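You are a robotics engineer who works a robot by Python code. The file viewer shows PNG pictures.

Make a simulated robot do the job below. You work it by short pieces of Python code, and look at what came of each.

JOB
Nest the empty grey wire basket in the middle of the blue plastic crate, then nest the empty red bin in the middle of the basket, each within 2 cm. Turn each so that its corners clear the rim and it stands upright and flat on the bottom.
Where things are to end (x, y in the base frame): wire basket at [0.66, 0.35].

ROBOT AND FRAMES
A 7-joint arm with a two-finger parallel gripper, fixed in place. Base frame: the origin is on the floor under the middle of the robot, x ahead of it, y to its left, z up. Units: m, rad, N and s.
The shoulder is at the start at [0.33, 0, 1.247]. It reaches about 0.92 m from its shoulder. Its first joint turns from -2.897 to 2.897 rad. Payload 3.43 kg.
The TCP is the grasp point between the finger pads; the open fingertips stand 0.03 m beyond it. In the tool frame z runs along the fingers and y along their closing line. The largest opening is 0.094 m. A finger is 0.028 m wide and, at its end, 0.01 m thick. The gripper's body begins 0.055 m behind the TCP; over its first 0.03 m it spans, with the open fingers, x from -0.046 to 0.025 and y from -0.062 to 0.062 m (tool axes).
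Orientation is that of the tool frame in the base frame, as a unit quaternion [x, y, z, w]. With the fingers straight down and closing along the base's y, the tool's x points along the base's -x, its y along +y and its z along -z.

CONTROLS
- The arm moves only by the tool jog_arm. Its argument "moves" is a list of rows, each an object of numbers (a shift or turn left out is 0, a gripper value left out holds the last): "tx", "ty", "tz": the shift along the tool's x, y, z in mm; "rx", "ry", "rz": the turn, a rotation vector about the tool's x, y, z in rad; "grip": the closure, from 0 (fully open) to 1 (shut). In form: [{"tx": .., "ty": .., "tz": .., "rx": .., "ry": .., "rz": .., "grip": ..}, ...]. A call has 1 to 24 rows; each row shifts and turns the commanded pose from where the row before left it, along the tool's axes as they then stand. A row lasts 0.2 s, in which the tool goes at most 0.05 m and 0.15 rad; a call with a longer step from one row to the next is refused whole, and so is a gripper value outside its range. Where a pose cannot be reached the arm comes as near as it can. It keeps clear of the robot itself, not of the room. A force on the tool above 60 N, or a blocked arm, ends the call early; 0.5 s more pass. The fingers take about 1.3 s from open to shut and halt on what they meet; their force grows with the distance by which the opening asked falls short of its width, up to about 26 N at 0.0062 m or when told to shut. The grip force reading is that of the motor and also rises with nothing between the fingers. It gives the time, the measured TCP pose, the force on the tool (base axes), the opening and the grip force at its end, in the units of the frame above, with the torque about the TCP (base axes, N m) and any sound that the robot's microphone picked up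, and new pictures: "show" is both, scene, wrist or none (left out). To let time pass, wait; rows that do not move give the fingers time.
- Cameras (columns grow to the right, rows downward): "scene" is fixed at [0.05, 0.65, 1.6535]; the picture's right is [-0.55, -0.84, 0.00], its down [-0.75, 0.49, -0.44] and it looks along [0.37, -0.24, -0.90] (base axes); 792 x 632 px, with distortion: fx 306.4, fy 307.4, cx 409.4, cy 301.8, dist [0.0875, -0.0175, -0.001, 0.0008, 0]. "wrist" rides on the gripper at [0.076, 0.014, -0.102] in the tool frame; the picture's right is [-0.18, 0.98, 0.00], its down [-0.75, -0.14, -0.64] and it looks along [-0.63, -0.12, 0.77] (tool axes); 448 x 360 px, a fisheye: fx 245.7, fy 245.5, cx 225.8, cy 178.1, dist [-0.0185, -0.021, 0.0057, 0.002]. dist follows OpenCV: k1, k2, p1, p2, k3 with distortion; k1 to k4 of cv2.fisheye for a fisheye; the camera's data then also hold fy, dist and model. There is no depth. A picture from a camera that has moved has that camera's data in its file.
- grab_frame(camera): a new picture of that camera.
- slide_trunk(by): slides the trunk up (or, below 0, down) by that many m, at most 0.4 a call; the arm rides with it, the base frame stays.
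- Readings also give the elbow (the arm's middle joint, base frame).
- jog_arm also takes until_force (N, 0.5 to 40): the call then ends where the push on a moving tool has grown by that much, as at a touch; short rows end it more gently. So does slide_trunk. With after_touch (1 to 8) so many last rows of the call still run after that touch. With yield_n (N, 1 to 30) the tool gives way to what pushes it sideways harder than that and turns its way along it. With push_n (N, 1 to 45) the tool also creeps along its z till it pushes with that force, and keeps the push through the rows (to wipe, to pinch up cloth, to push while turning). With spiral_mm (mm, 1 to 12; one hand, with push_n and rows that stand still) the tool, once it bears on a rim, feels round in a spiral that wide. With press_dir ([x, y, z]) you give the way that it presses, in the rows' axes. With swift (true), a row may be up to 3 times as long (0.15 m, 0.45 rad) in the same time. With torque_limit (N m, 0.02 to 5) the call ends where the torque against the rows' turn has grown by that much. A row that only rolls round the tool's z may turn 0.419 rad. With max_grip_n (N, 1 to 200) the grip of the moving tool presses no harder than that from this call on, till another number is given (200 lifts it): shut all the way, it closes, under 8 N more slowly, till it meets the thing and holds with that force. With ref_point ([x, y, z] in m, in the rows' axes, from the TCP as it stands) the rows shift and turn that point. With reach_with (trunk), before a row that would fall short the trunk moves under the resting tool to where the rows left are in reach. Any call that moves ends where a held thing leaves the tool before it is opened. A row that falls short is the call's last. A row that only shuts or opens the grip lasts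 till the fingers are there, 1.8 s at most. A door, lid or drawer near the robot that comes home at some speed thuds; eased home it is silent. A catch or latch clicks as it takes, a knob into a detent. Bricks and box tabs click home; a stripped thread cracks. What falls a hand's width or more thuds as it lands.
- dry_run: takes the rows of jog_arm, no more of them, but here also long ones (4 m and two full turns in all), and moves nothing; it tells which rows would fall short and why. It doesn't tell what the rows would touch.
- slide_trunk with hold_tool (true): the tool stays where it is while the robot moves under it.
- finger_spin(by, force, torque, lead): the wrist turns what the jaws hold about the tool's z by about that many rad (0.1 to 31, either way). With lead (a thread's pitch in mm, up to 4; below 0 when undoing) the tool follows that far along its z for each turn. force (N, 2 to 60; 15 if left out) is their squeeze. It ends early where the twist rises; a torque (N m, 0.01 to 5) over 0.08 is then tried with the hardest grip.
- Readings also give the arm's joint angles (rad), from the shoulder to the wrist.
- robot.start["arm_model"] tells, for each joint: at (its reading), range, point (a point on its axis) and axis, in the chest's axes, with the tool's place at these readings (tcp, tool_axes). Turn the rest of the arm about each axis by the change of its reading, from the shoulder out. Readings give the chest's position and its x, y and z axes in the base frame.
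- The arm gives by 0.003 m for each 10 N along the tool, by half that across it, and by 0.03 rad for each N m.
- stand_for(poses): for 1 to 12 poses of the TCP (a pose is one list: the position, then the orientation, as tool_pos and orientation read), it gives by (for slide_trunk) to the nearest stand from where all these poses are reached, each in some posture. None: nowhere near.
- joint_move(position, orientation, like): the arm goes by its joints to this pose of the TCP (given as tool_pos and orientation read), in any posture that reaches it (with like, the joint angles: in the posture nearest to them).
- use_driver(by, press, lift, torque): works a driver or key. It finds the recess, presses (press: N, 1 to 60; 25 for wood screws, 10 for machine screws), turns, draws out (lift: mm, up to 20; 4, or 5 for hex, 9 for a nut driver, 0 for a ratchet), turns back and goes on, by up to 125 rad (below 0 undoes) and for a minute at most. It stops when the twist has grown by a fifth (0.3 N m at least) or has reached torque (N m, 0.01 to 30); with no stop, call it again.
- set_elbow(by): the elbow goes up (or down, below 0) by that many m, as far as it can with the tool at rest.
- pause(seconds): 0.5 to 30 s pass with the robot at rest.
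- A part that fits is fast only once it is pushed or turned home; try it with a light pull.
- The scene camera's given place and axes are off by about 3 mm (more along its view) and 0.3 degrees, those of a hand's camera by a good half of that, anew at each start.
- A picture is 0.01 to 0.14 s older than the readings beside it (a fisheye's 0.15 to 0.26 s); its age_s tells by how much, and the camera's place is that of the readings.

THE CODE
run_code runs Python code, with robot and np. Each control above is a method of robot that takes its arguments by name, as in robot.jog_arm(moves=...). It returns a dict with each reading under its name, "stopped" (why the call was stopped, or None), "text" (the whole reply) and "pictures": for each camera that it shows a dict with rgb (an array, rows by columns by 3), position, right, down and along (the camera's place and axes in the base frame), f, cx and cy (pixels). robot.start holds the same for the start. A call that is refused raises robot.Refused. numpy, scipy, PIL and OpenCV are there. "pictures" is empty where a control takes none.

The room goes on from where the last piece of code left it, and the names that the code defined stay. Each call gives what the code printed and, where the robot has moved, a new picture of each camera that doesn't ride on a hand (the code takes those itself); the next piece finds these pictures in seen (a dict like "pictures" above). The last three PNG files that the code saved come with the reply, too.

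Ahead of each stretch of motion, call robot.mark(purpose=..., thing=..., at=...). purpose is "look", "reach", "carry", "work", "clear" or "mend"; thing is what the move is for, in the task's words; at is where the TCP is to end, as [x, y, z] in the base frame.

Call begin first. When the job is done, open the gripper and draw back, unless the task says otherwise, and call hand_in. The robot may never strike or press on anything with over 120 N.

Request:
begin()

```text
The code runs in /workdir/runs/start0.
t: 0.0
tool_pos: [0.5283, 0.1383, 1.1377]
orientation: [-0.001, 1.0, -0.001, 0.0]
ft_force: [-0.8, 0.2, 0.1]
moment: [0.03, 0.02, -0.01]
finger_gap: 0.094
grip_force: 0.0
joint angles: [-1.686, 1.494, 1.18, 2.419, -1.819, -1.885, -0.759]
elbow: [0.3236, 0.3723, 1.2339]
trunk travel left (down, up): [-0.442, 0.168]
chest position: [0.3309, -0.0002, 1.2461]
chest axes: [[1.0, 0.0, -0.0001], [0.0, 1.0, -0.0001], [0.0001, 0.0001, 1.0]]
at 0 s; pictures: scene
```

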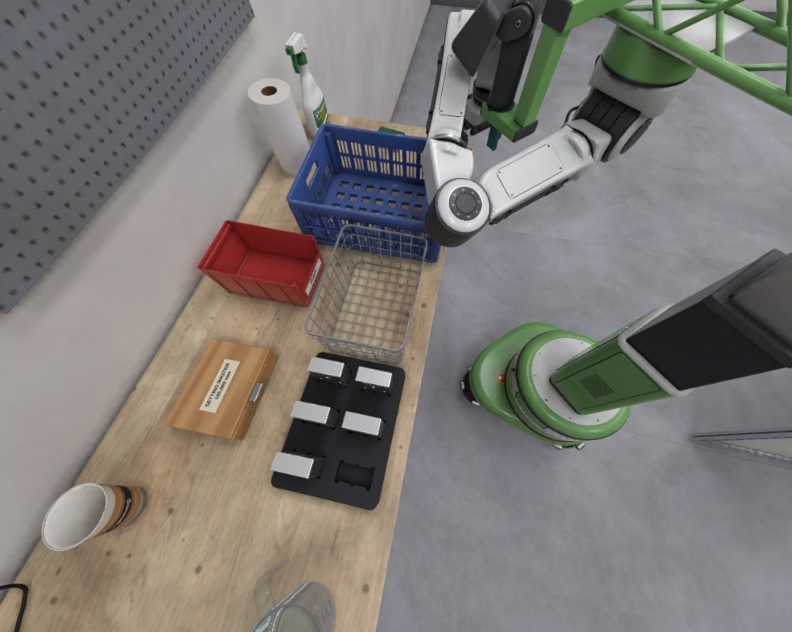

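```python
import numpy as np, cv2
from PIL import Image
s=robot.start
print({k:v for k,v in s.items() if k not in('pictures',)})
for k,v in s['pictures'].items():
    print(k,{a:b for a,b in v.items() if a!='rgb'})
w=robot.grab_frame(camera='wrist')
print(w.keys())
print(w['text'])
for k,v in w['pictures'].items():
    print(k,{a:b for a,b in v.items() if a!='rgb'})
W0=w['pictures']['wrist']
S0=s['pictures']['scene']
Image.fromarray(W0['rgb']).resize((1344,1080),Image.LANCZOS).save('w0.png')
Image.fromarray(S0['rgb'][90:390,180:480]).resize((1200,1200),Image.LANCZOS).save('s0c.png')
```

```text
{'stopped': None, 'text': 't: 0.0\ntool_pos: [0.5283, 0.1383, 1.1377]\norientation: [-0.001, 1.0, -0.001, 0.0]\nft_force: [-0.8, 0.2, 0.1]\nmoment: [0.03, 0.02, -0.01]\nfinger_gap: 0.094\ngrip_force: 0.0\njoint angles: [-1.686, 1.494, 1.18, 2.419, -1.819, -1.885, -0.759]\nelbow: [0.3236, 0.3723, 1.2339]\ntrunk travel left (down, up): [-0.442, 0.168]\nchest position: [0.3309, -0.0002, 1.2461]\nchest axes: [[1.0, 0.0, -0.0001], [0.0, 1.0, -0.0001], [0.0001, 0.0001, 1.0]]', 't': 0.0, 'tool_pos': [0.5283, 0.1383, 1.1377], 'orientation': [-0.001, 1.0, -0.001, 0.0], 'ft_force': [-0.8, 0.2, 0.1], 'moment': [0.03, 0.02, -0.01], 'finger_gap': 0.094, 'grip_force': 0.0, 'joint angles': [-1.686, 1.494, 1.18, 2.419, -1.819, -1.885, -0.759], 'elbow': [0.3236, 0.3723, 1.2339], 'trunk travel left (down, up)': [-0.442, 0.168], 'chest position': [0.3309, -0.0002, 1.2461], 'chest axes': [[1.0, 0.0, -0.0001], [0.0, 1.0, -0.0001], [0.0001, 0.0001, 1.0]], 'arm_model': {'at': [-1.68512, 1.4933, 1.18054, 2.41885, -1.81811, -1.88461, -0.75869], 'range': [[-2.86234, 2.86234], [-1.15192, 2.16421], [-2.56563, 2.56563], [0.03491, 2.56563], [-2.86234, 2.86234], [-2.00713, 2.00713], [-3.00197, 3.00197]], 'point':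 [[-0.0002, -0.0002, 0.1003], [-0.0001, -0.0002, 0.0003], [-0.0128, 0.1101, -0.0083], [-0.008, 0.3724, -0.0142], [0.0876, 0.3319, 0.0271], [0.1978, 0.1387, 0.0962], [0.1978, 0.1387, 0.0262]], 'axis': [[0.0001, 0.0001, -1.0], [0.9935, 0.1141, 0.0001], [-0.1138, 0.9905, -0.0773], [0.3862, -0.0276, -0.922], [0.6908, -0.6538, 0.3089], [-0.6872, -0.7264, -0.0006], [0.0006, 0.0003, -1.0]], 'slides': [False, False, False, False, False, False, False], 'tcp': [0.1979, 0.1388, -0.1088], 'tool_axes': [[-1.0, -0.001, -0.0006], [-0.001, 1.0, 0.0003], [0.0006, 0.0003, -1.0]]}}
scene {'position': array([0.05  , 0.65  , 1.6535]), 'right': array([-0.5492, -0.8357,  0.    ]), 'down': array([-0.7493,  0.4924, -0.4428]), 'along': array([ 0.37  , -0.2431, -0.8966]), 'f': 306.4, 'cx': 409.4, 'cy': 301.8, 'fy': 307.4, 'dist': array([ 0.0875, -0.0175, -0.001 ,  0.0008,  0.    ]), 'model': 'radial', 'age_s': 0.049}
wrist {'position': array([0.453 , 0.1524, 1.2385]), 'right': array([1.835e-01, 9.830e-01, 5.000e-04]), 'down': array([ 0.7533, -0.1409,  0.6424]), 'along': array([ 0.6315, -0.1175, -0.7664]), 'f': 245.7, 'cx': 225.8, 'cy': 178.1, 'fy': 245.5, 'dist': array([-0.0185, -0.021 ,  0.0057,  0.002 ]), 'model': 'fisheye', 'age_s': 0.228}
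dict_keys(['stopped', 'text', 'taken', 'pictures'])
taken
wrist {'position': array([0.453 , 0.1524, 1.2385]), 'right': array([1.835e-01, 9.830e-01, 5.000e-04]), 'down': array([ 0.7533, -0.1409,  0.6424]), 'along': array([ 0.6315, -0.1175, -0.7664]), 'f': 245.7, 'cx': 225.8, 'cy': 178.1, 'fy': 245.5, 'dist': array([-0.0185, -0.021 ,  0.0057,  0.002 ]), 'model': 'fisheye', 'age_s': 0.228}
at 0 s; pictures: w0.png, s0c.png
```

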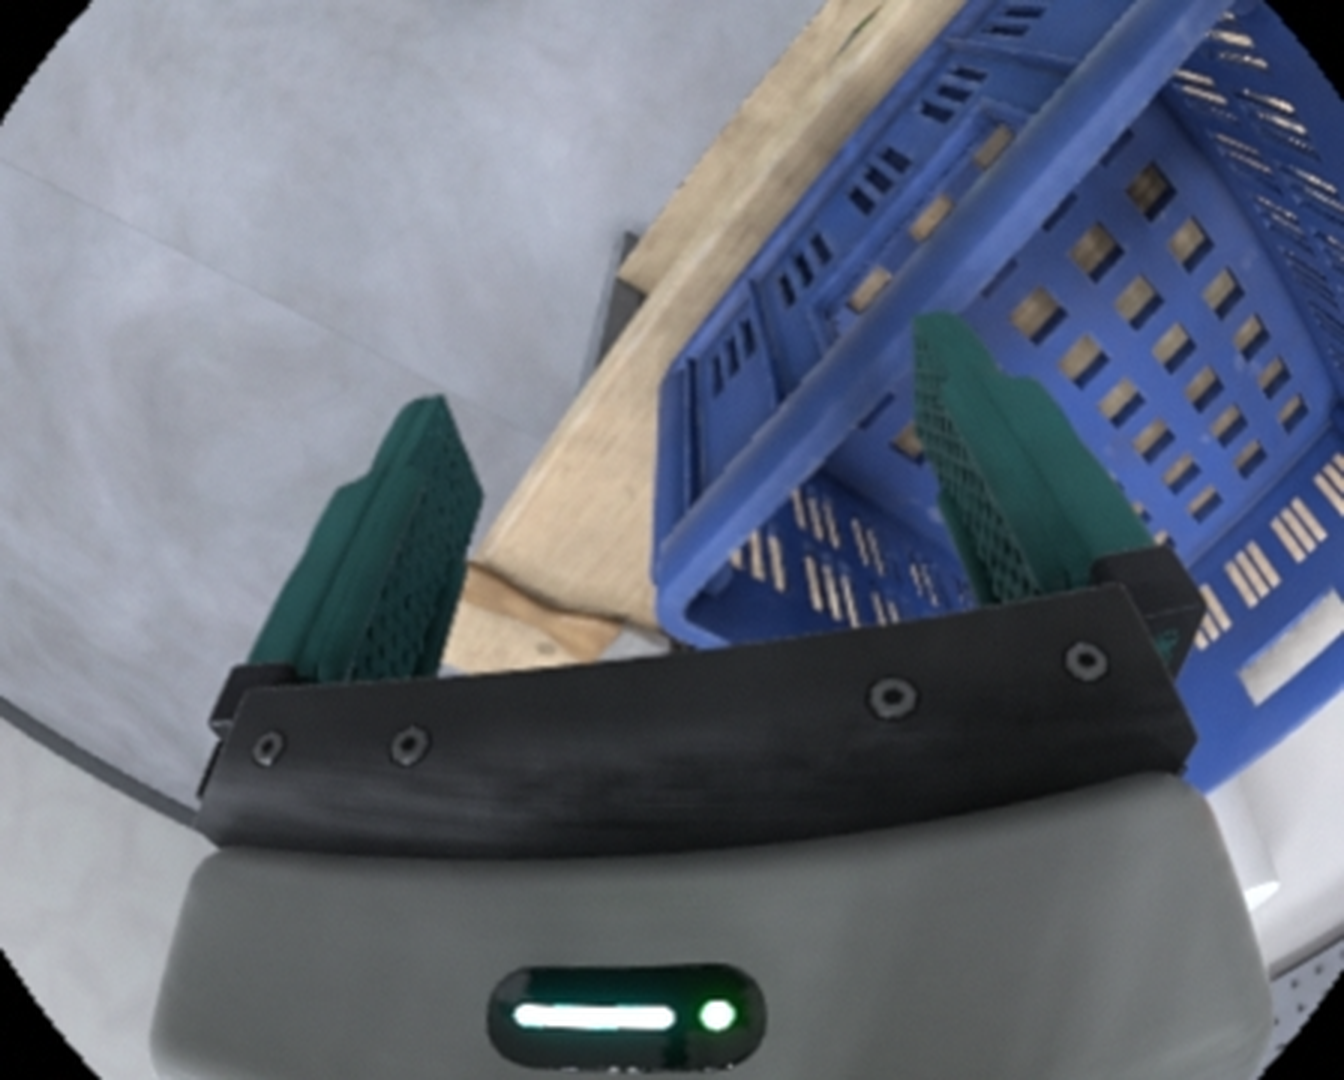

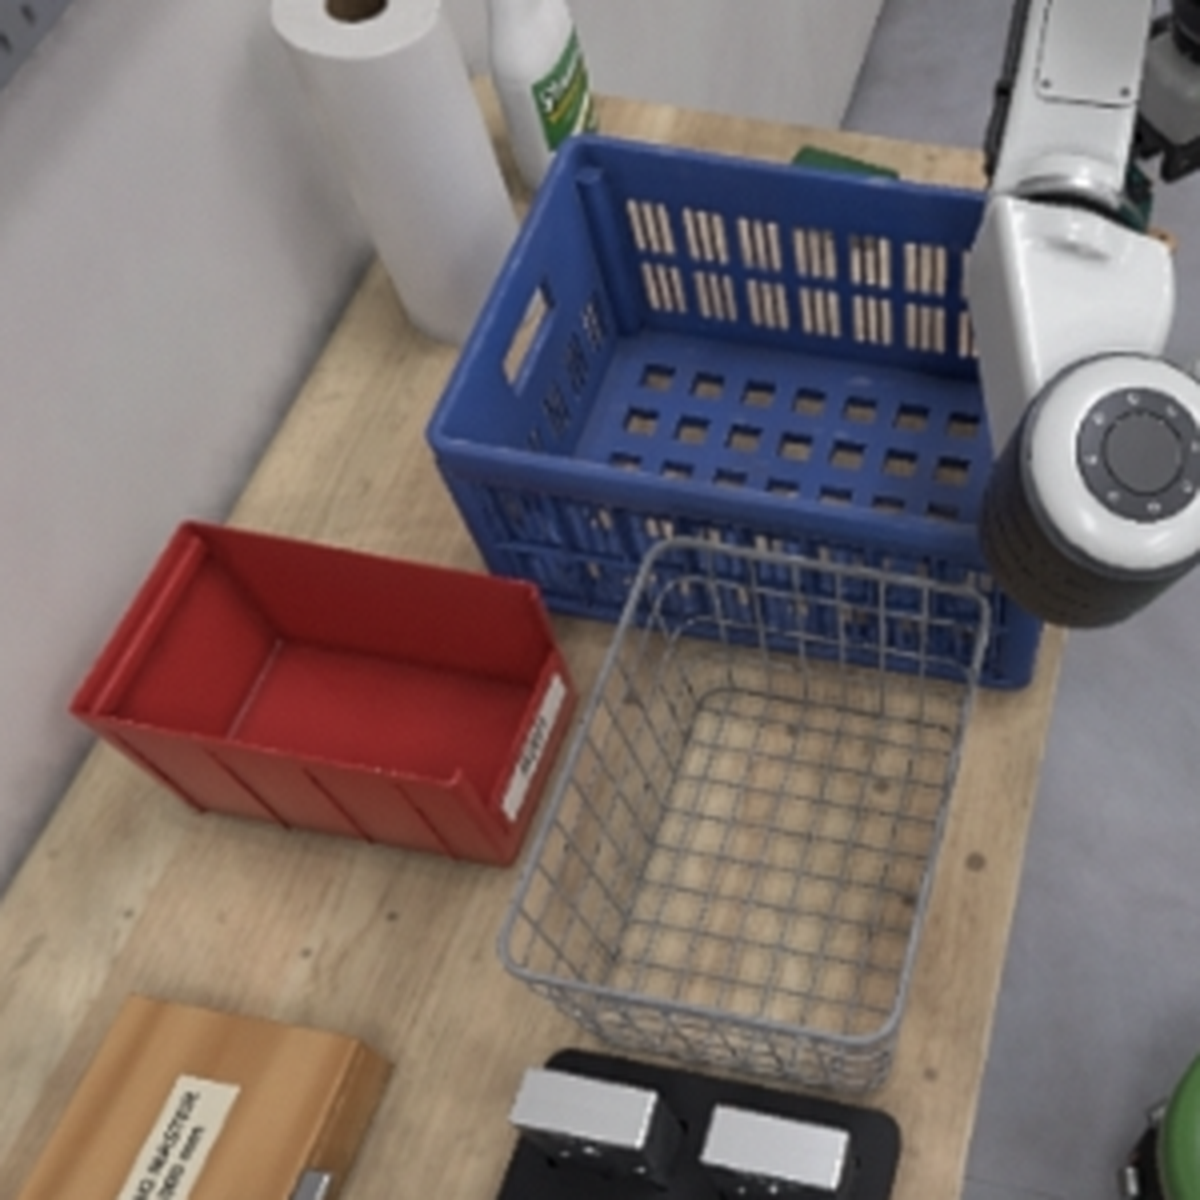

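```python
from scipy.spatial.transform import Rotation as Rot
from scipy.optimize import least_squares
from PIL import ImageDraw
def KK(c): return np.array([[c['f'],0,c['cx']],[0,c['fy'],c['cy']],[0,0,1.]])
def RR(c): return np.array([c['right'],c['down'],c['along']],float)
def proj(c,P):
    P=np.atleast_2d(np.array(P,float)); Q=(P-c['position'])@RR(c).T
    if c['model']=='fisheye':
        r=np.hypot(Q[:,0],Q[:,1]); th=np.arctan2(r,Q[:,2]); k=c['dist']
        td=th*(1+k[0]*th**2+k[1]*th**4+k[2]*th**6+k[3]*th**8)
        s=td/np.maximum(r,1e-9)
        return np.c_[c['f']*Q[:,0]*s+c['cx'],c['fy']*Q[:,1]*s+c['cy']]
    uv,_=cv2.projectPoints(Q.reshape(-1,1,3),np.zeros(3),np.zeros(3),KK(c),np.array(c['dist'],float))
    return uv.reshape(-1,2)
def ray(c,uv):
    p=np.array(uv,float).reshape(1,1,2)
    if c['model']=='fisheye':
        n=cv2.fisheye.undistortPoints(p,KK(c),np.array(c['dist'],float)).ravel()
    else:
        n=cv2.undistortPointsIter(p,KK(c),np.array(c['dist'],float),None,None,(3,100,1e-9)).ravel()
    d=RR(c).T@np.array([n[0],n[1],1.]); return d/np.linalg.norm(d)
def onz(c,uv,z):
    d=ray(c,uv); return c['position']+d*(z-c['position'][2])/d[2]
def tri(obs):
    A=np.zeros((3,3));b=np.zeros(3)
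    for c,uv in obs:
        d=ray(c,uv);M=np.eye(3)-np.outer(d,d);A+=M;b+=M@c['position']
    P=np.linalg.solve(A,b)
    return P,[np.round(proj(c,P)[0]-uv,1) for c,uv in obs]
def crop(c,box,sc,name,grid=10,lines=None,pts=None,gamma=1.0):
    x0,y0,x1,y1=box
    a=c['rgb'][y0:y1,x0:x1]
    if gamma!=1: a=(255*(a/255.)**gamma).astype(np.uint8)
    im=Image.fromarray(a).resize(((x1-x0)*sc,(y1-y0)*sc),Image.BICUBIC)
    d=ImageDraw.Draw(im)
    T=lambda u,v:((u-x0+.5)*sc,(v-y0+.5)*sc)
    if grid:
        for u in range((x0//grid+1)*grid,x1,grid):
            X=T(u,0)[0]; d.line([(X,0),(X,8)],fill=(255,255,0)); d.text((X+2,8),str(u),fill=(255,255,0))
        for v in range((y0//grid+1)*grid,y1,grid):
            Y=T(0,v)[1]; d.line([(0,Y),(8,Y)],fill=(255,255,0)); d.text((10,Y-4),str(v),fill=(255,255,0))
        for u in range((x0//grid+1)*grid,x1,grid):
            for v in range((y0//grid+1)*grid,y1,grid):
                X,Y=T(u,v); d.point([(X,Y),(X+1,Y),(X,Y+1),(X+1,Y+1)],fill=(255,255,0))
    for L,col in (lines or []):
        uv=proj(c,L); d.line([T(*p) for p in uv],fill=col,width=1)
    for P,col in (pts or []):
        X,Y=T(*proj(c,P)[0]); d.ellipse([X-3,Y-3,X+3,Y+3],outline=col)
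    im.save(name)
crop(S0,(280,110,460,280),7,'a.png')
crop(S0,(295,210,445,375),8,'b.png')
crop(S0,(190,210,335,315),9,'c.png',gamma=0.75)
for z in (0.75,0.8,0.85,0.9):
    print(z,[np.round(onz(S0,p,z),3) for p in [(446,247),(378,630),(420,389),(302,110)]])
```

```text
0.75 [array([0.533, 0.175, 0.75 ]), array([-0.17 ,  0.873,  0.75 ]), array([0.174, 0.532, 0.75 ]), array([1.49 , 0.283, 0.75 ])]
0.8 [array([0.507, 0.202, 0.8  ]), array([-0.158,  0.86 ,  0.8  ]), array([0.167, 0.539, 0.8  ]), array([1.411, 0.303, 0.8  ])]
0.85 [array([0.48 , 0.228, 0.85 ]), array([-0.146,  0.848,  0.85 ]), array([0.16 , 0.545, 0.85 ]), array([1.331, 0.323, 0.85 ])]
0.9 [array([0.453, 0.254, 0.9  ]), array([-0.134,  0.836,  0.9  ]), array([0.153, 0.552, 0.9  ]), array([1.251, 0.344, 0.9  ])]
at 0 s; pictures: a.png, b.png, c.png
```

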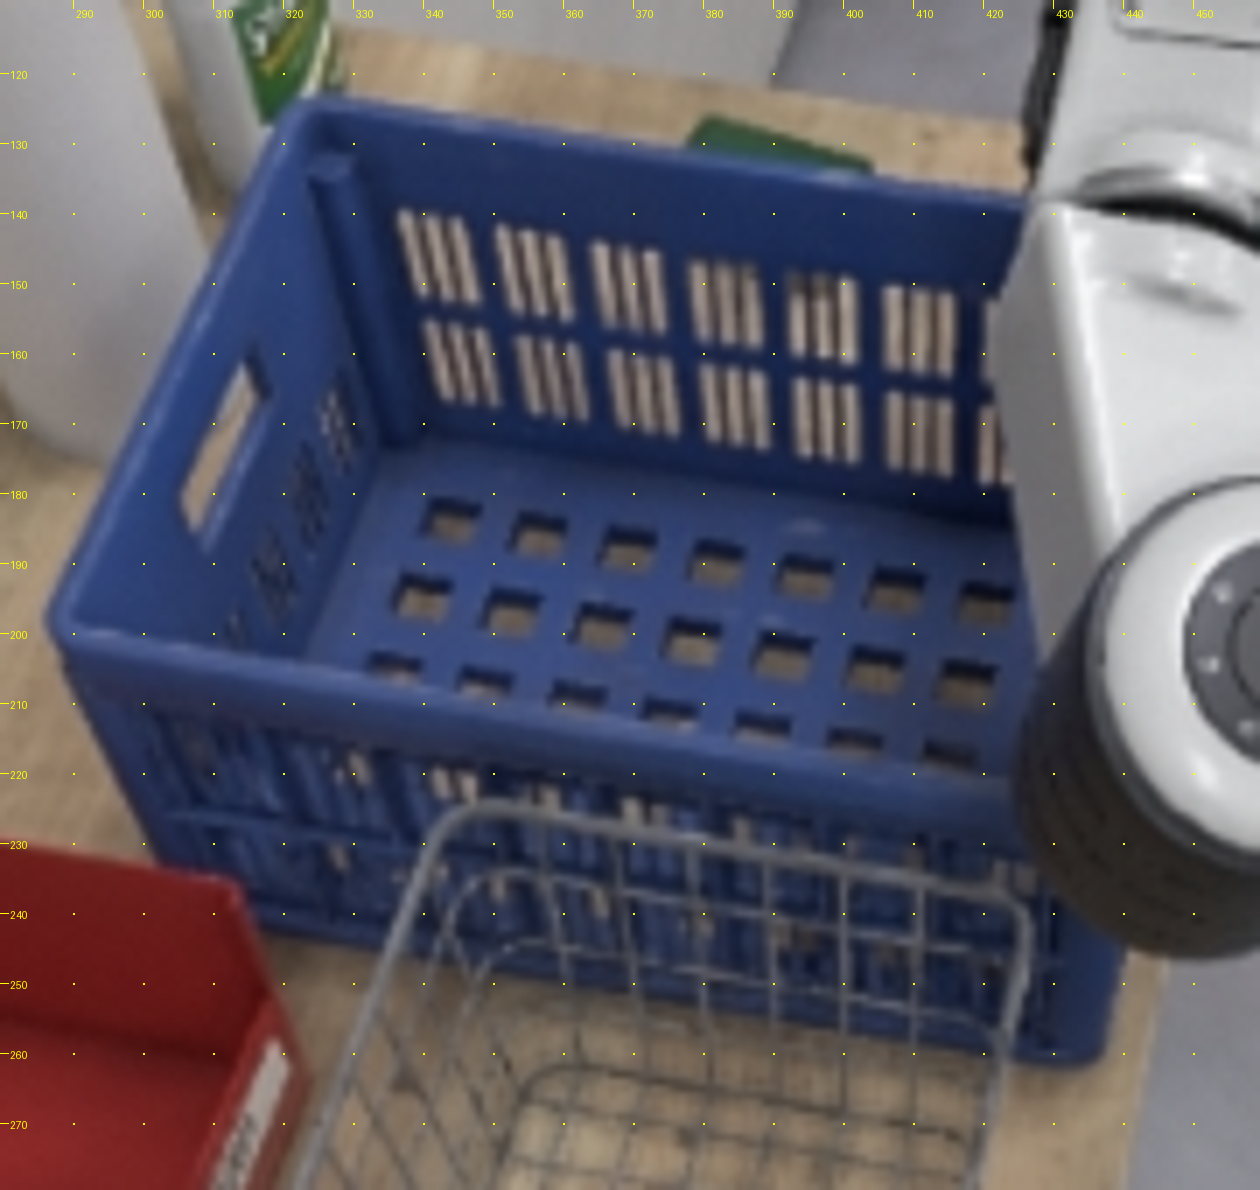

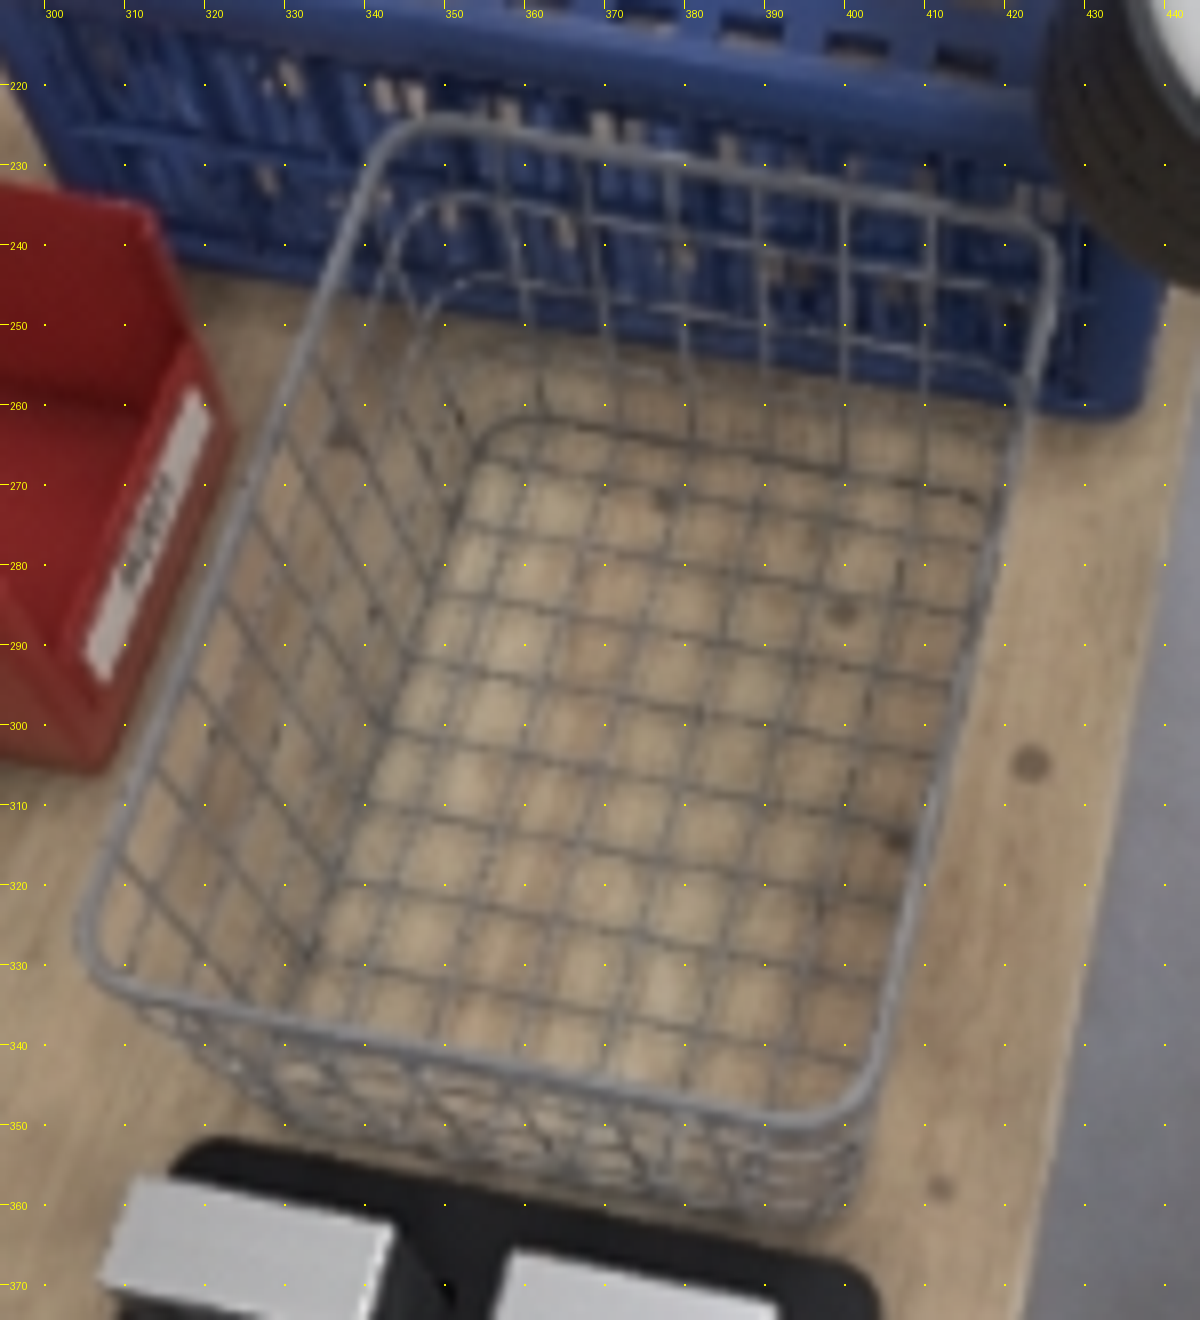

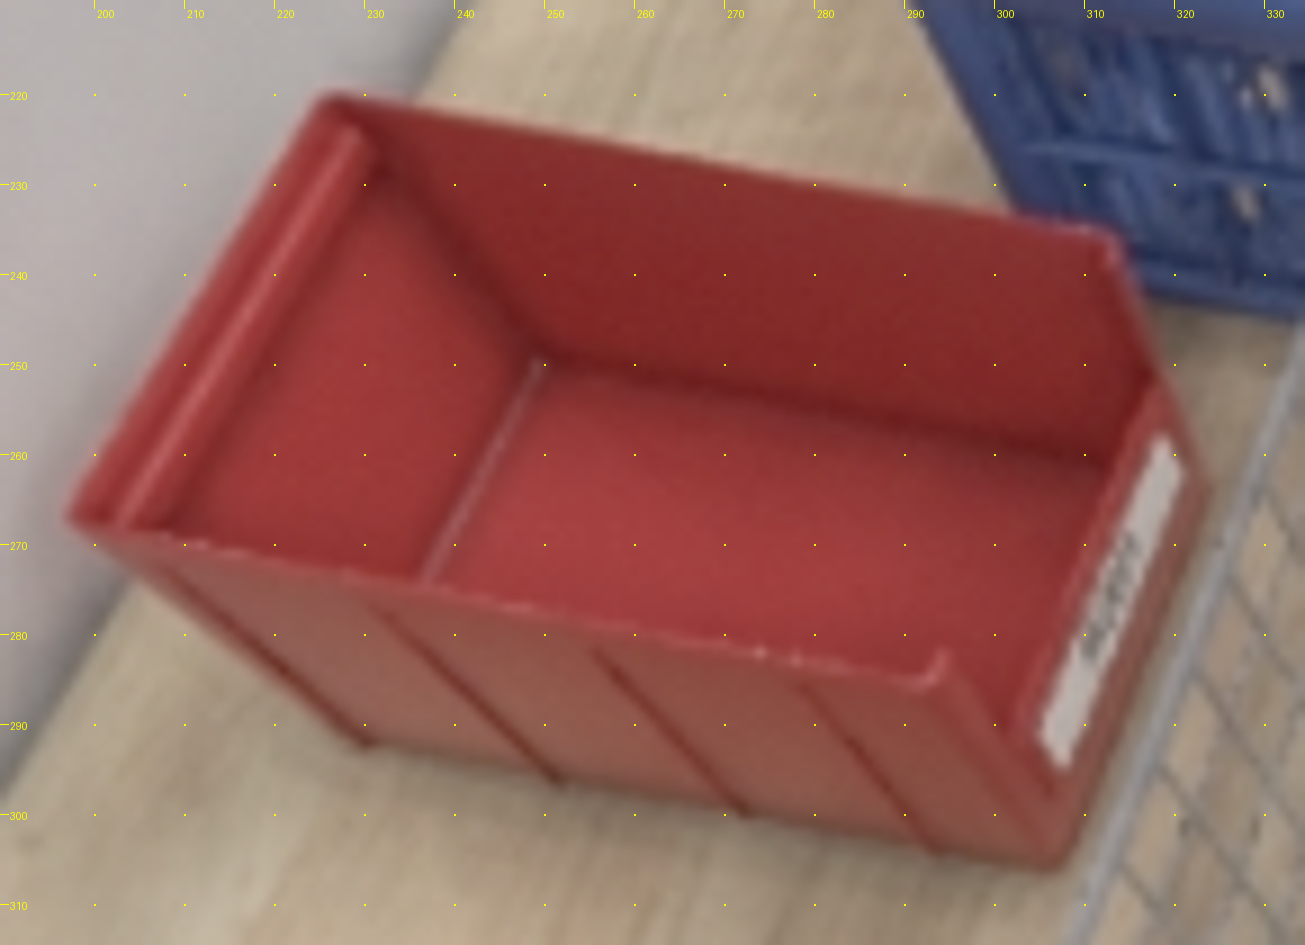

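```python
crop(W0,(140,0,448,280),4,'a.png',grid=20)
crop(S0,(370,100,480,420),4,'b.png',grid=20)
# table edge in wrist (top-front edge) and in scene
ew=[(161,182),(186,146),(215,108),(260,55),(305,3)]
es=[(446,247),(439.5,278),(433,309),(423,370),(378,630)]
for z in (0.7,0.75,0.8,0.85,0.9):
    A=np.array([onz(S0,p,z) for p in es]);B=np.array([onz(W0,p,z) for p in ew])
    d=A[0]-A[-1];d/=np.linalg.norm(d);n=np.array([-d[1],d[0],0])
    print(z,np.degrees(np.arctan2(d[1],d[0])),np.round((A-A[0])@n,3),np.round((B-A[0])@n,3))
```

```text
0.7 -44.750995972591 [0.    0.003 0.005 0.002 0.   ] [0.03  0.033 0.038 0.047 0.049]
0.75 -44.75099597259099 [0.    0.003 0.005 0.002 0.   ] [0.02  0.023 0.028 0.036 0.038]
0.8 -44.750995972591 [0.    0.002 0.005 0.002 0.   ] [0.011 0.014 0.018 0.025 0.026]
0.85 -44.75099597259101 [0.    0.002 0.004 0.001 0.   ] [0.002 0.004 0.008 0.014 0.015]
0.9 -44.750995972591 [0.    0.002 0.004 0.001 0.   ] [-0.008 -0.006 -0.003  0.003  0.004]
at 0 s; pictures: a.png, b.png
```

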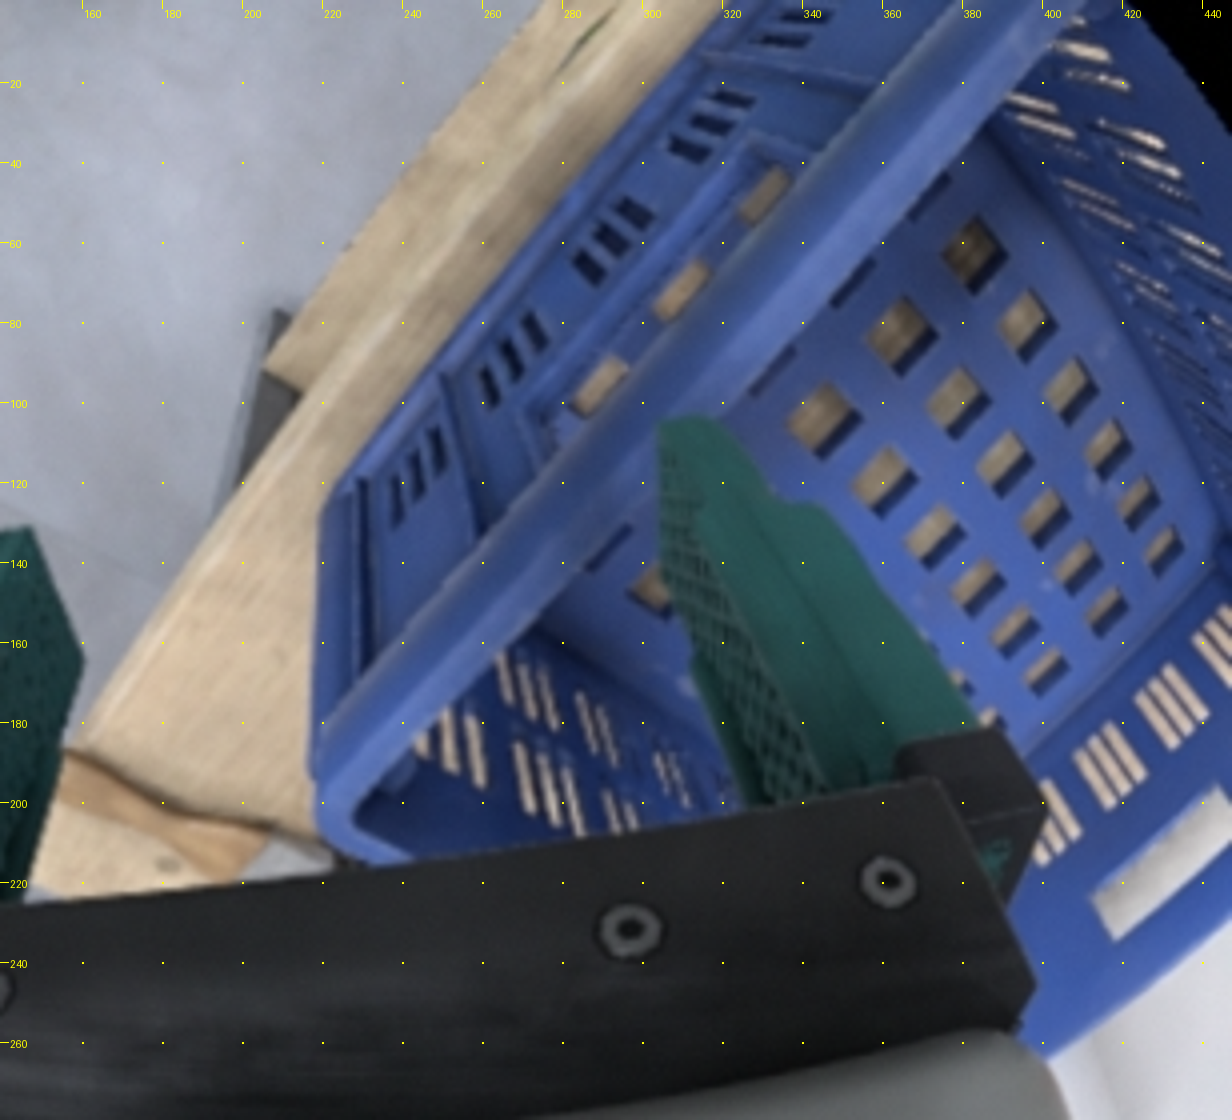

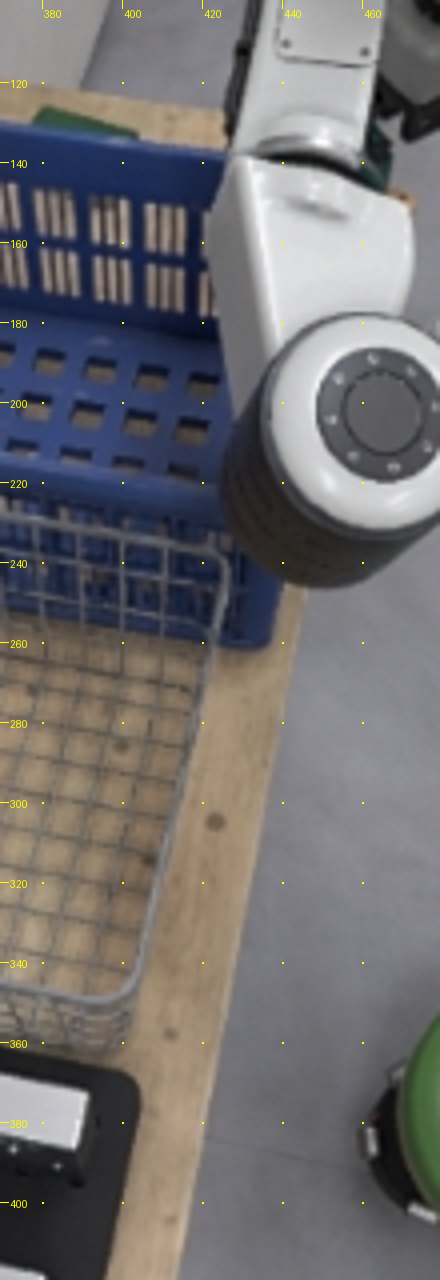

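```python
hw={(0,4):(430,136.5),(1,4):(424,125),(2,4):(416,112),(3,4):(407,97),(4,4):(396,80.5),(5,4):(383,63),
(0,3):(416,152),(1,3):(409,141),(2,3):(400.5,129),(3,3):(390.5,115),(4,3):(379,100),(5,3):(364.5,83.5),
(0,2):(401,167),(1,2):(393,157),(2,2):(384,146),(3,2):(373,134),(4,2):(360.5,120),(5,2):(345.5,104.5)}
hs={(0,0):(344,183.7),(1,0):(356.4,185.7),(2,0):(369.1,187.6),(3,0):(381.8,189.7),(4,0):(394.5,191.7),(5,0):(407.4,193.6),(6,0):(420.2,195.5),
(0,1):(339.7,194.6),(1,1):(352.5,196.6),(2,1):(365.4,198.7),(3,1):(378.3,200.8),(4,1):(391.3,202.9),(5,1):(404.4,205),(6,1):(417.6,207)}
def hole(p,i,j):
    x,y,z,a,pi_,pj=p; e1=np.array([np.cos(a),np.sin(a),0]);e2=np.array([-np.sin(a),np.cos(a),0])
    return np.array([x,y,z])+e1*(3-i)*pi_+e2*(j-2)*pj
def res(p):
    r=[proj(W0,hole(p,*k))[0]-v for k,v in hw.items()]+[proj(S0,hole(p,*k))[0]-v for k,v in hs.items()]
    return np.concatenate(r)
o=least_squares(res,[.66,.35,.89,np.radians(45),.04,.04]);print(o.x,np.degrees(o.x[3]));print(np.round(o.fun.reshape(-1,2),1).T)
for z in (0.86,0.88,0.9):
    print(z)
    for k,v in hs.items():
        if k[0] in(0,3,6):print('s',k,np.round(onz(S0,v,z),3))
    for k,v in hw.items():
        if k[0] in(0,3,5):print('w',k,np.round(onz(W0,v,z),3))
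```

```text
[0.67108775 0.36981274 0.91263816 0.8009128  0.04229154 0.0484668 ] 45.88892328357573
[[ 0.6  0.2  0.5  0.4  0.3  0.   0.1  0.1  0.2  0.2 -0.2  0.2 -0.2 -0.
  -0.3 -0.1 -0.3 -0.3 -0.   0.2  0.2  0.2  0.3  0.3  0.4  0.2  0.2  0.2
   0.3  0.3  0.3  0.3]
 [ 0.  -0.4 -0.5 -0.2  0.2 -0.   0.   0.1 -0.   0.4  0.4  0.4  0.4  0.5
   0.5  0.2  0.6  1.   0.5  0.4  0.5  0.3  0.2  0.2  0.2  0.7  0.7  0.6
   0.5  0.4  0.3  0.2]]
0.86
s (0, 0) [0.886 0.374 0.86 ]
s (3, 0) [0.791 0.278 0.86 ]
s (6, 0) [0.697 0.181 0.86 ]
s (0, 1) [0.85 0.41 0.86]
s (3, 1) [0.755 0.314 0.86 ]
s (6, 1) [0.659 0.217 0.86 ]
w (0, 4) [0.728 0.587 0.86 ]
w (3, 4) [0.626 0.482 0.86 ]
w (5, 4) [0.557 0.413 0.86 ]
w (0, 3) [0.768 0.549 0.86 ]
w (3, 3) [0.665 0.443 0.86 ]
w (5, 3) [0.597 0.373 0.86 ]
w (0, 2) [0.808 0.511 0.86 ]
w (3, 2) [0.706 0.405 0.86 ]
w (5, 2) [0.636 0.335 0.86 ]
0.88
s (0, 0) [0.865 0.381 0.88 ]
s (3, 0) [0.773 0.287 0.88 ]
s (6, 0) [0.68  0.193 0.88 ]
s (0, 1) [0.83  0.416 0.88 ]
s (3, 1) [0.737 0.322 0.88 ]
s (6, 1) [0.644 0.228 0.88 ]
w (0, 4) [0.713 0.564 0.88 ]
w (3, 4) [0.617 0.465 0.88 ]
w (5, 4) [0.552 0.399 0.88 ]
w (0, 3) [0.752 0.528 0.88 ]
w (3, 3) [0.654 0.428 0.88 ]
w (5, 3) [0.589 0.361 0.88 ]
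w (0, 2) [0.789 0.492 0.88 ]
w (3, 2) [0.692 0.392 0.88 ]
w (5, 2) [0.626 0.325 0.88 ]
0.9
s (0, 0) [0.844 0.388 0.9  ]
s (3, 0) [0.754 0.296 0.9  ]
s (6, 0) [0.664 0.205 0.9  ]
s (0, 1) [0.81  0.422 0.9  ]
s (3, 1) [0.72  0.331 0.9  ]
s (6, 1) [0.629 0.239 0.9  ]
w (0, 4) [0.699 0.541 0.9  ]
w (3, 4) [0.608 0.447 0.9  ]
w (5, 4) [0.546 0.385 0.9  ]
w (0, 3) [0.735 0.507 0.9  ]
w (3, 3) [0.642 0.413 0.9  ]
w (5, 3) [0.582 0.35  0.9  ]
w (0, 2) [0.77  0.473 0.9  ]
w (3, 2) [0.679 0.378 0.9  ]
w (5, 2) [0.617 0.316 0.9  ]
at 0 s; pictures: none, as the robot has not moved
```

```python
def rrect(cx,cy,z,a,L,Wd,r,n=10,m=30):
    pts=[]
    cs=[(L/2-r,Wd/2-r,0),(-L/2+r,Wd/2-r,90),(-L/2+r,-Wd/2+r,180),(L/2-r,-Wd/2+r,270)]
    arcs=[[(u+r*np.cos(np.radians(t0)+t),v+r*np.sin(np.radians(t0)+t)) for t in np.linspace(0,np.pi/2,n)] for u,v,t0 in cs]
    for k in range(4):
        pts+=arcs[k]; p0=np.array(arcs[k][-1]);p1=np.array(arcs[(k+1)%4][0])
        pts+=[tuple(p0+(p1-p0)*t) for t in np.linspace(0,1,m)[1:-1]]
    pts.append(pts[0]);P=np.array(pts);c,s=np.cos(a),np.sin(a)
    return np.c_[cx+c*P[:,0]-s*P[:,1],cy+s*P[:,0]+c*P[:,1],np.full(len(P),z)]
def dpoly(uv,pts):
    A=uv[:-1];B=uv[1:];D=B-A;out=[]
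    for p in np.array(pts,float):
        t=np.clip(((p-A)*D).sum(1)/np.maximum((D*D).sum(1),1e-12),0,1);Q=A+D*t[:,None];d=np.linalg.norm(Q-p,axis=1);k=d.argmin()
        out.append(d[k]*np.sign(D[k,0]*(p-Q[k])[1]-D[k,1]*(p-Q[k])[0]))
    return np.array(out)
ZT=0.90
btop=[(349,224.6),(365,227.3),(380,229.8),(400,233.3),(416,236.2),(423.5,238.5),(426,244),(422,262),(417.5,281),(412,305),(407.5,326),(404,341),(400.5,347.5),(393,349.5),(375,346),(360,342.8),(335,337.8),(314,333.6),(307,330.5),(305,325),(311,309.5),(320,286.5),(330,260),(340,234),(343.5,226.5)]
bbot=[(363,262),(380,264.8),(399,268.2),(415,271.3),(356.5,263.7),(353.5,268),(349,281),(343,298),(337,316),(333.5,328),(345,353),(370,358),(388,361.7)]
def resb(p):
    cx,cy,a,L,Wd,r,H,t=p
    return np.r_[dpoly(proj(S0,rrect(cx,cy,ZT+H,a,L,Wd,r)),btop),dpoly(proj(S0,rrect(cx,cy,ZT+.002,a,L-2*t,Wd-2*t,r)),bbot)]
o=least_squares(resb,[.38,.55,np.radians(135),.28,.2,.02,.12,.01]);print('basket',np.round(o.x,4),np.degrees(o.x[2]));print(np.round(o.fun,1));PB=o.x
cx,cy,a,L,Wd,r,H,t=PB
crop(S0,(295,210,445,375),7,'b.png',lines=[(rrect(cx,cy,ZT+H,a,L,Wd,r),'lime'),(rrect(cx,cy,ZT,a,L-2*t,Wd-2*t,r),'cyan')],grid=0)
# bin
top={(1,-1):(225.5,219.7),(1,1):(197,267),(-1,1):(293,286),(-1,-1):(313.5,235)}
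bot={(-1,1):(307,306.5),(-1,-1):(324,264),(1,1):(228,292.5)}
def box(p,k,topf):
    cx,cy,a,L,Wd,H,Lb,Wb=p
    l,w=(L,Wd) if topf else (Lb,Wb)
    u=k[0]*l/2 if topf else -L/2+(k[0]+1)*Lb/2
    return np.array([cx+np.cos(a)*u-np.sin(a)*k[1]*w/2,cy+np.sin(a)*u+np.cos(a)*k[1]*w/2,ZT+(H if topf else 0)])
o=least_squares(lambda p:np.concatenate([proj(S0,box(p,k,1))[0]-v for k,v in top.items()]+[proj(S0,box(p,k,0))[0]-v for k,v in bot.items()]),[.6,.75,.8,.22,.13,.11,.22,.13]);print('bin',np.round(o.x,4),np.degrees(o.x[2]),np.round(o.fun,1));PR=o.x
# crate
ct_s=[(325,123),(350,126.5),(380,131),(420,137.3),(318.5,127),(310,146),(299,170),(287,196)]
ct_w=[(216.5,196),(221,209),(447,229),(425,246),(403,263)]
cb_s=[(330,245),(360,250.3),(400,257),(428,261.5),(437.5,254)]
cb_w=[(221,124),(250,92),(280,57),(315,12)]
def resc(p):
    cx,cy,a,L,Wd,H=p
    T=rrect(cx,cy,ZT+H,a,L,Wd,.015);B=rrect(cx,cy,ZT,a,L,Wd,.015)
    return np.r_[dpoly(proj(S0,T),ct_s),dpoly(proj(W0,T),ct_w),dpoly(proj(S0,B),cb_s),dpoly(proj(W0,B),cb_w)]
o=least_squares(resc,[.656,.355,.8,.4,.3,.17]);print('crate',np.round(o.x,4),np.degrees(o.x[2]),np.round(o.fun,1));PC=o.x
cx,cy,a,L,Wd,H=PC
ln=[(rrect(cx,cy,ZT+H,a,L,Wd,.015),'lime'),(rrect(cx,cy,ZT,a,L,Wd,.015),'cyan')]
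crop(S0,(280,110,460,280),6,'a.png',lines=ln,grid=0);crop(W0,(140,0,448,280),4,'c.png',lines=ln,grid=0)
```

```text
basket [0.3933 0.5317 2.3542 0.2922 0.2121 0.0197 0.1474 0.0102] 134.88630222684165
[ 0.2 -0.1  0.  -0.  -0.2 -0.2  0.   0.1 -0.1 -0.2  0.1 -0.   0.1  0.1
  0.1 -0.  -0.1 -0.1 -0.2  0.2 -0.1 -0.1  0.1 -0.1  0.4 -0.1  0.2  0.2
  0.1 -0.4  0.   0.1  0.3  0.1 -0.5  0.1 -0.  -0. ]
bin [0.6299 0.7139 0.788  0.2294 0.147  0.1215 0.2231 0.1417] 45.1476214239827 [ 0.2  0.1 -0.3  0.8 -1.  -0.6 -0.4  0.7  1.   0.2  0.8 -0.7  0.1 -0.7]
crate [0.6712 0.3497 0.7709 0.3987 0.2956 0.163 ] 44.166494369712154 [-0.9 -0.4  0.1 -0.   0.7 -0.2 -1.3 -1.3  3.5 -0.   1.9  1.1  1.8  1.3
  0.8 -0.  -0.7  1.2  0.1 -2.8 -3.2  0.7]
at 0 s; pictures: b.png, a.png, c.png
```

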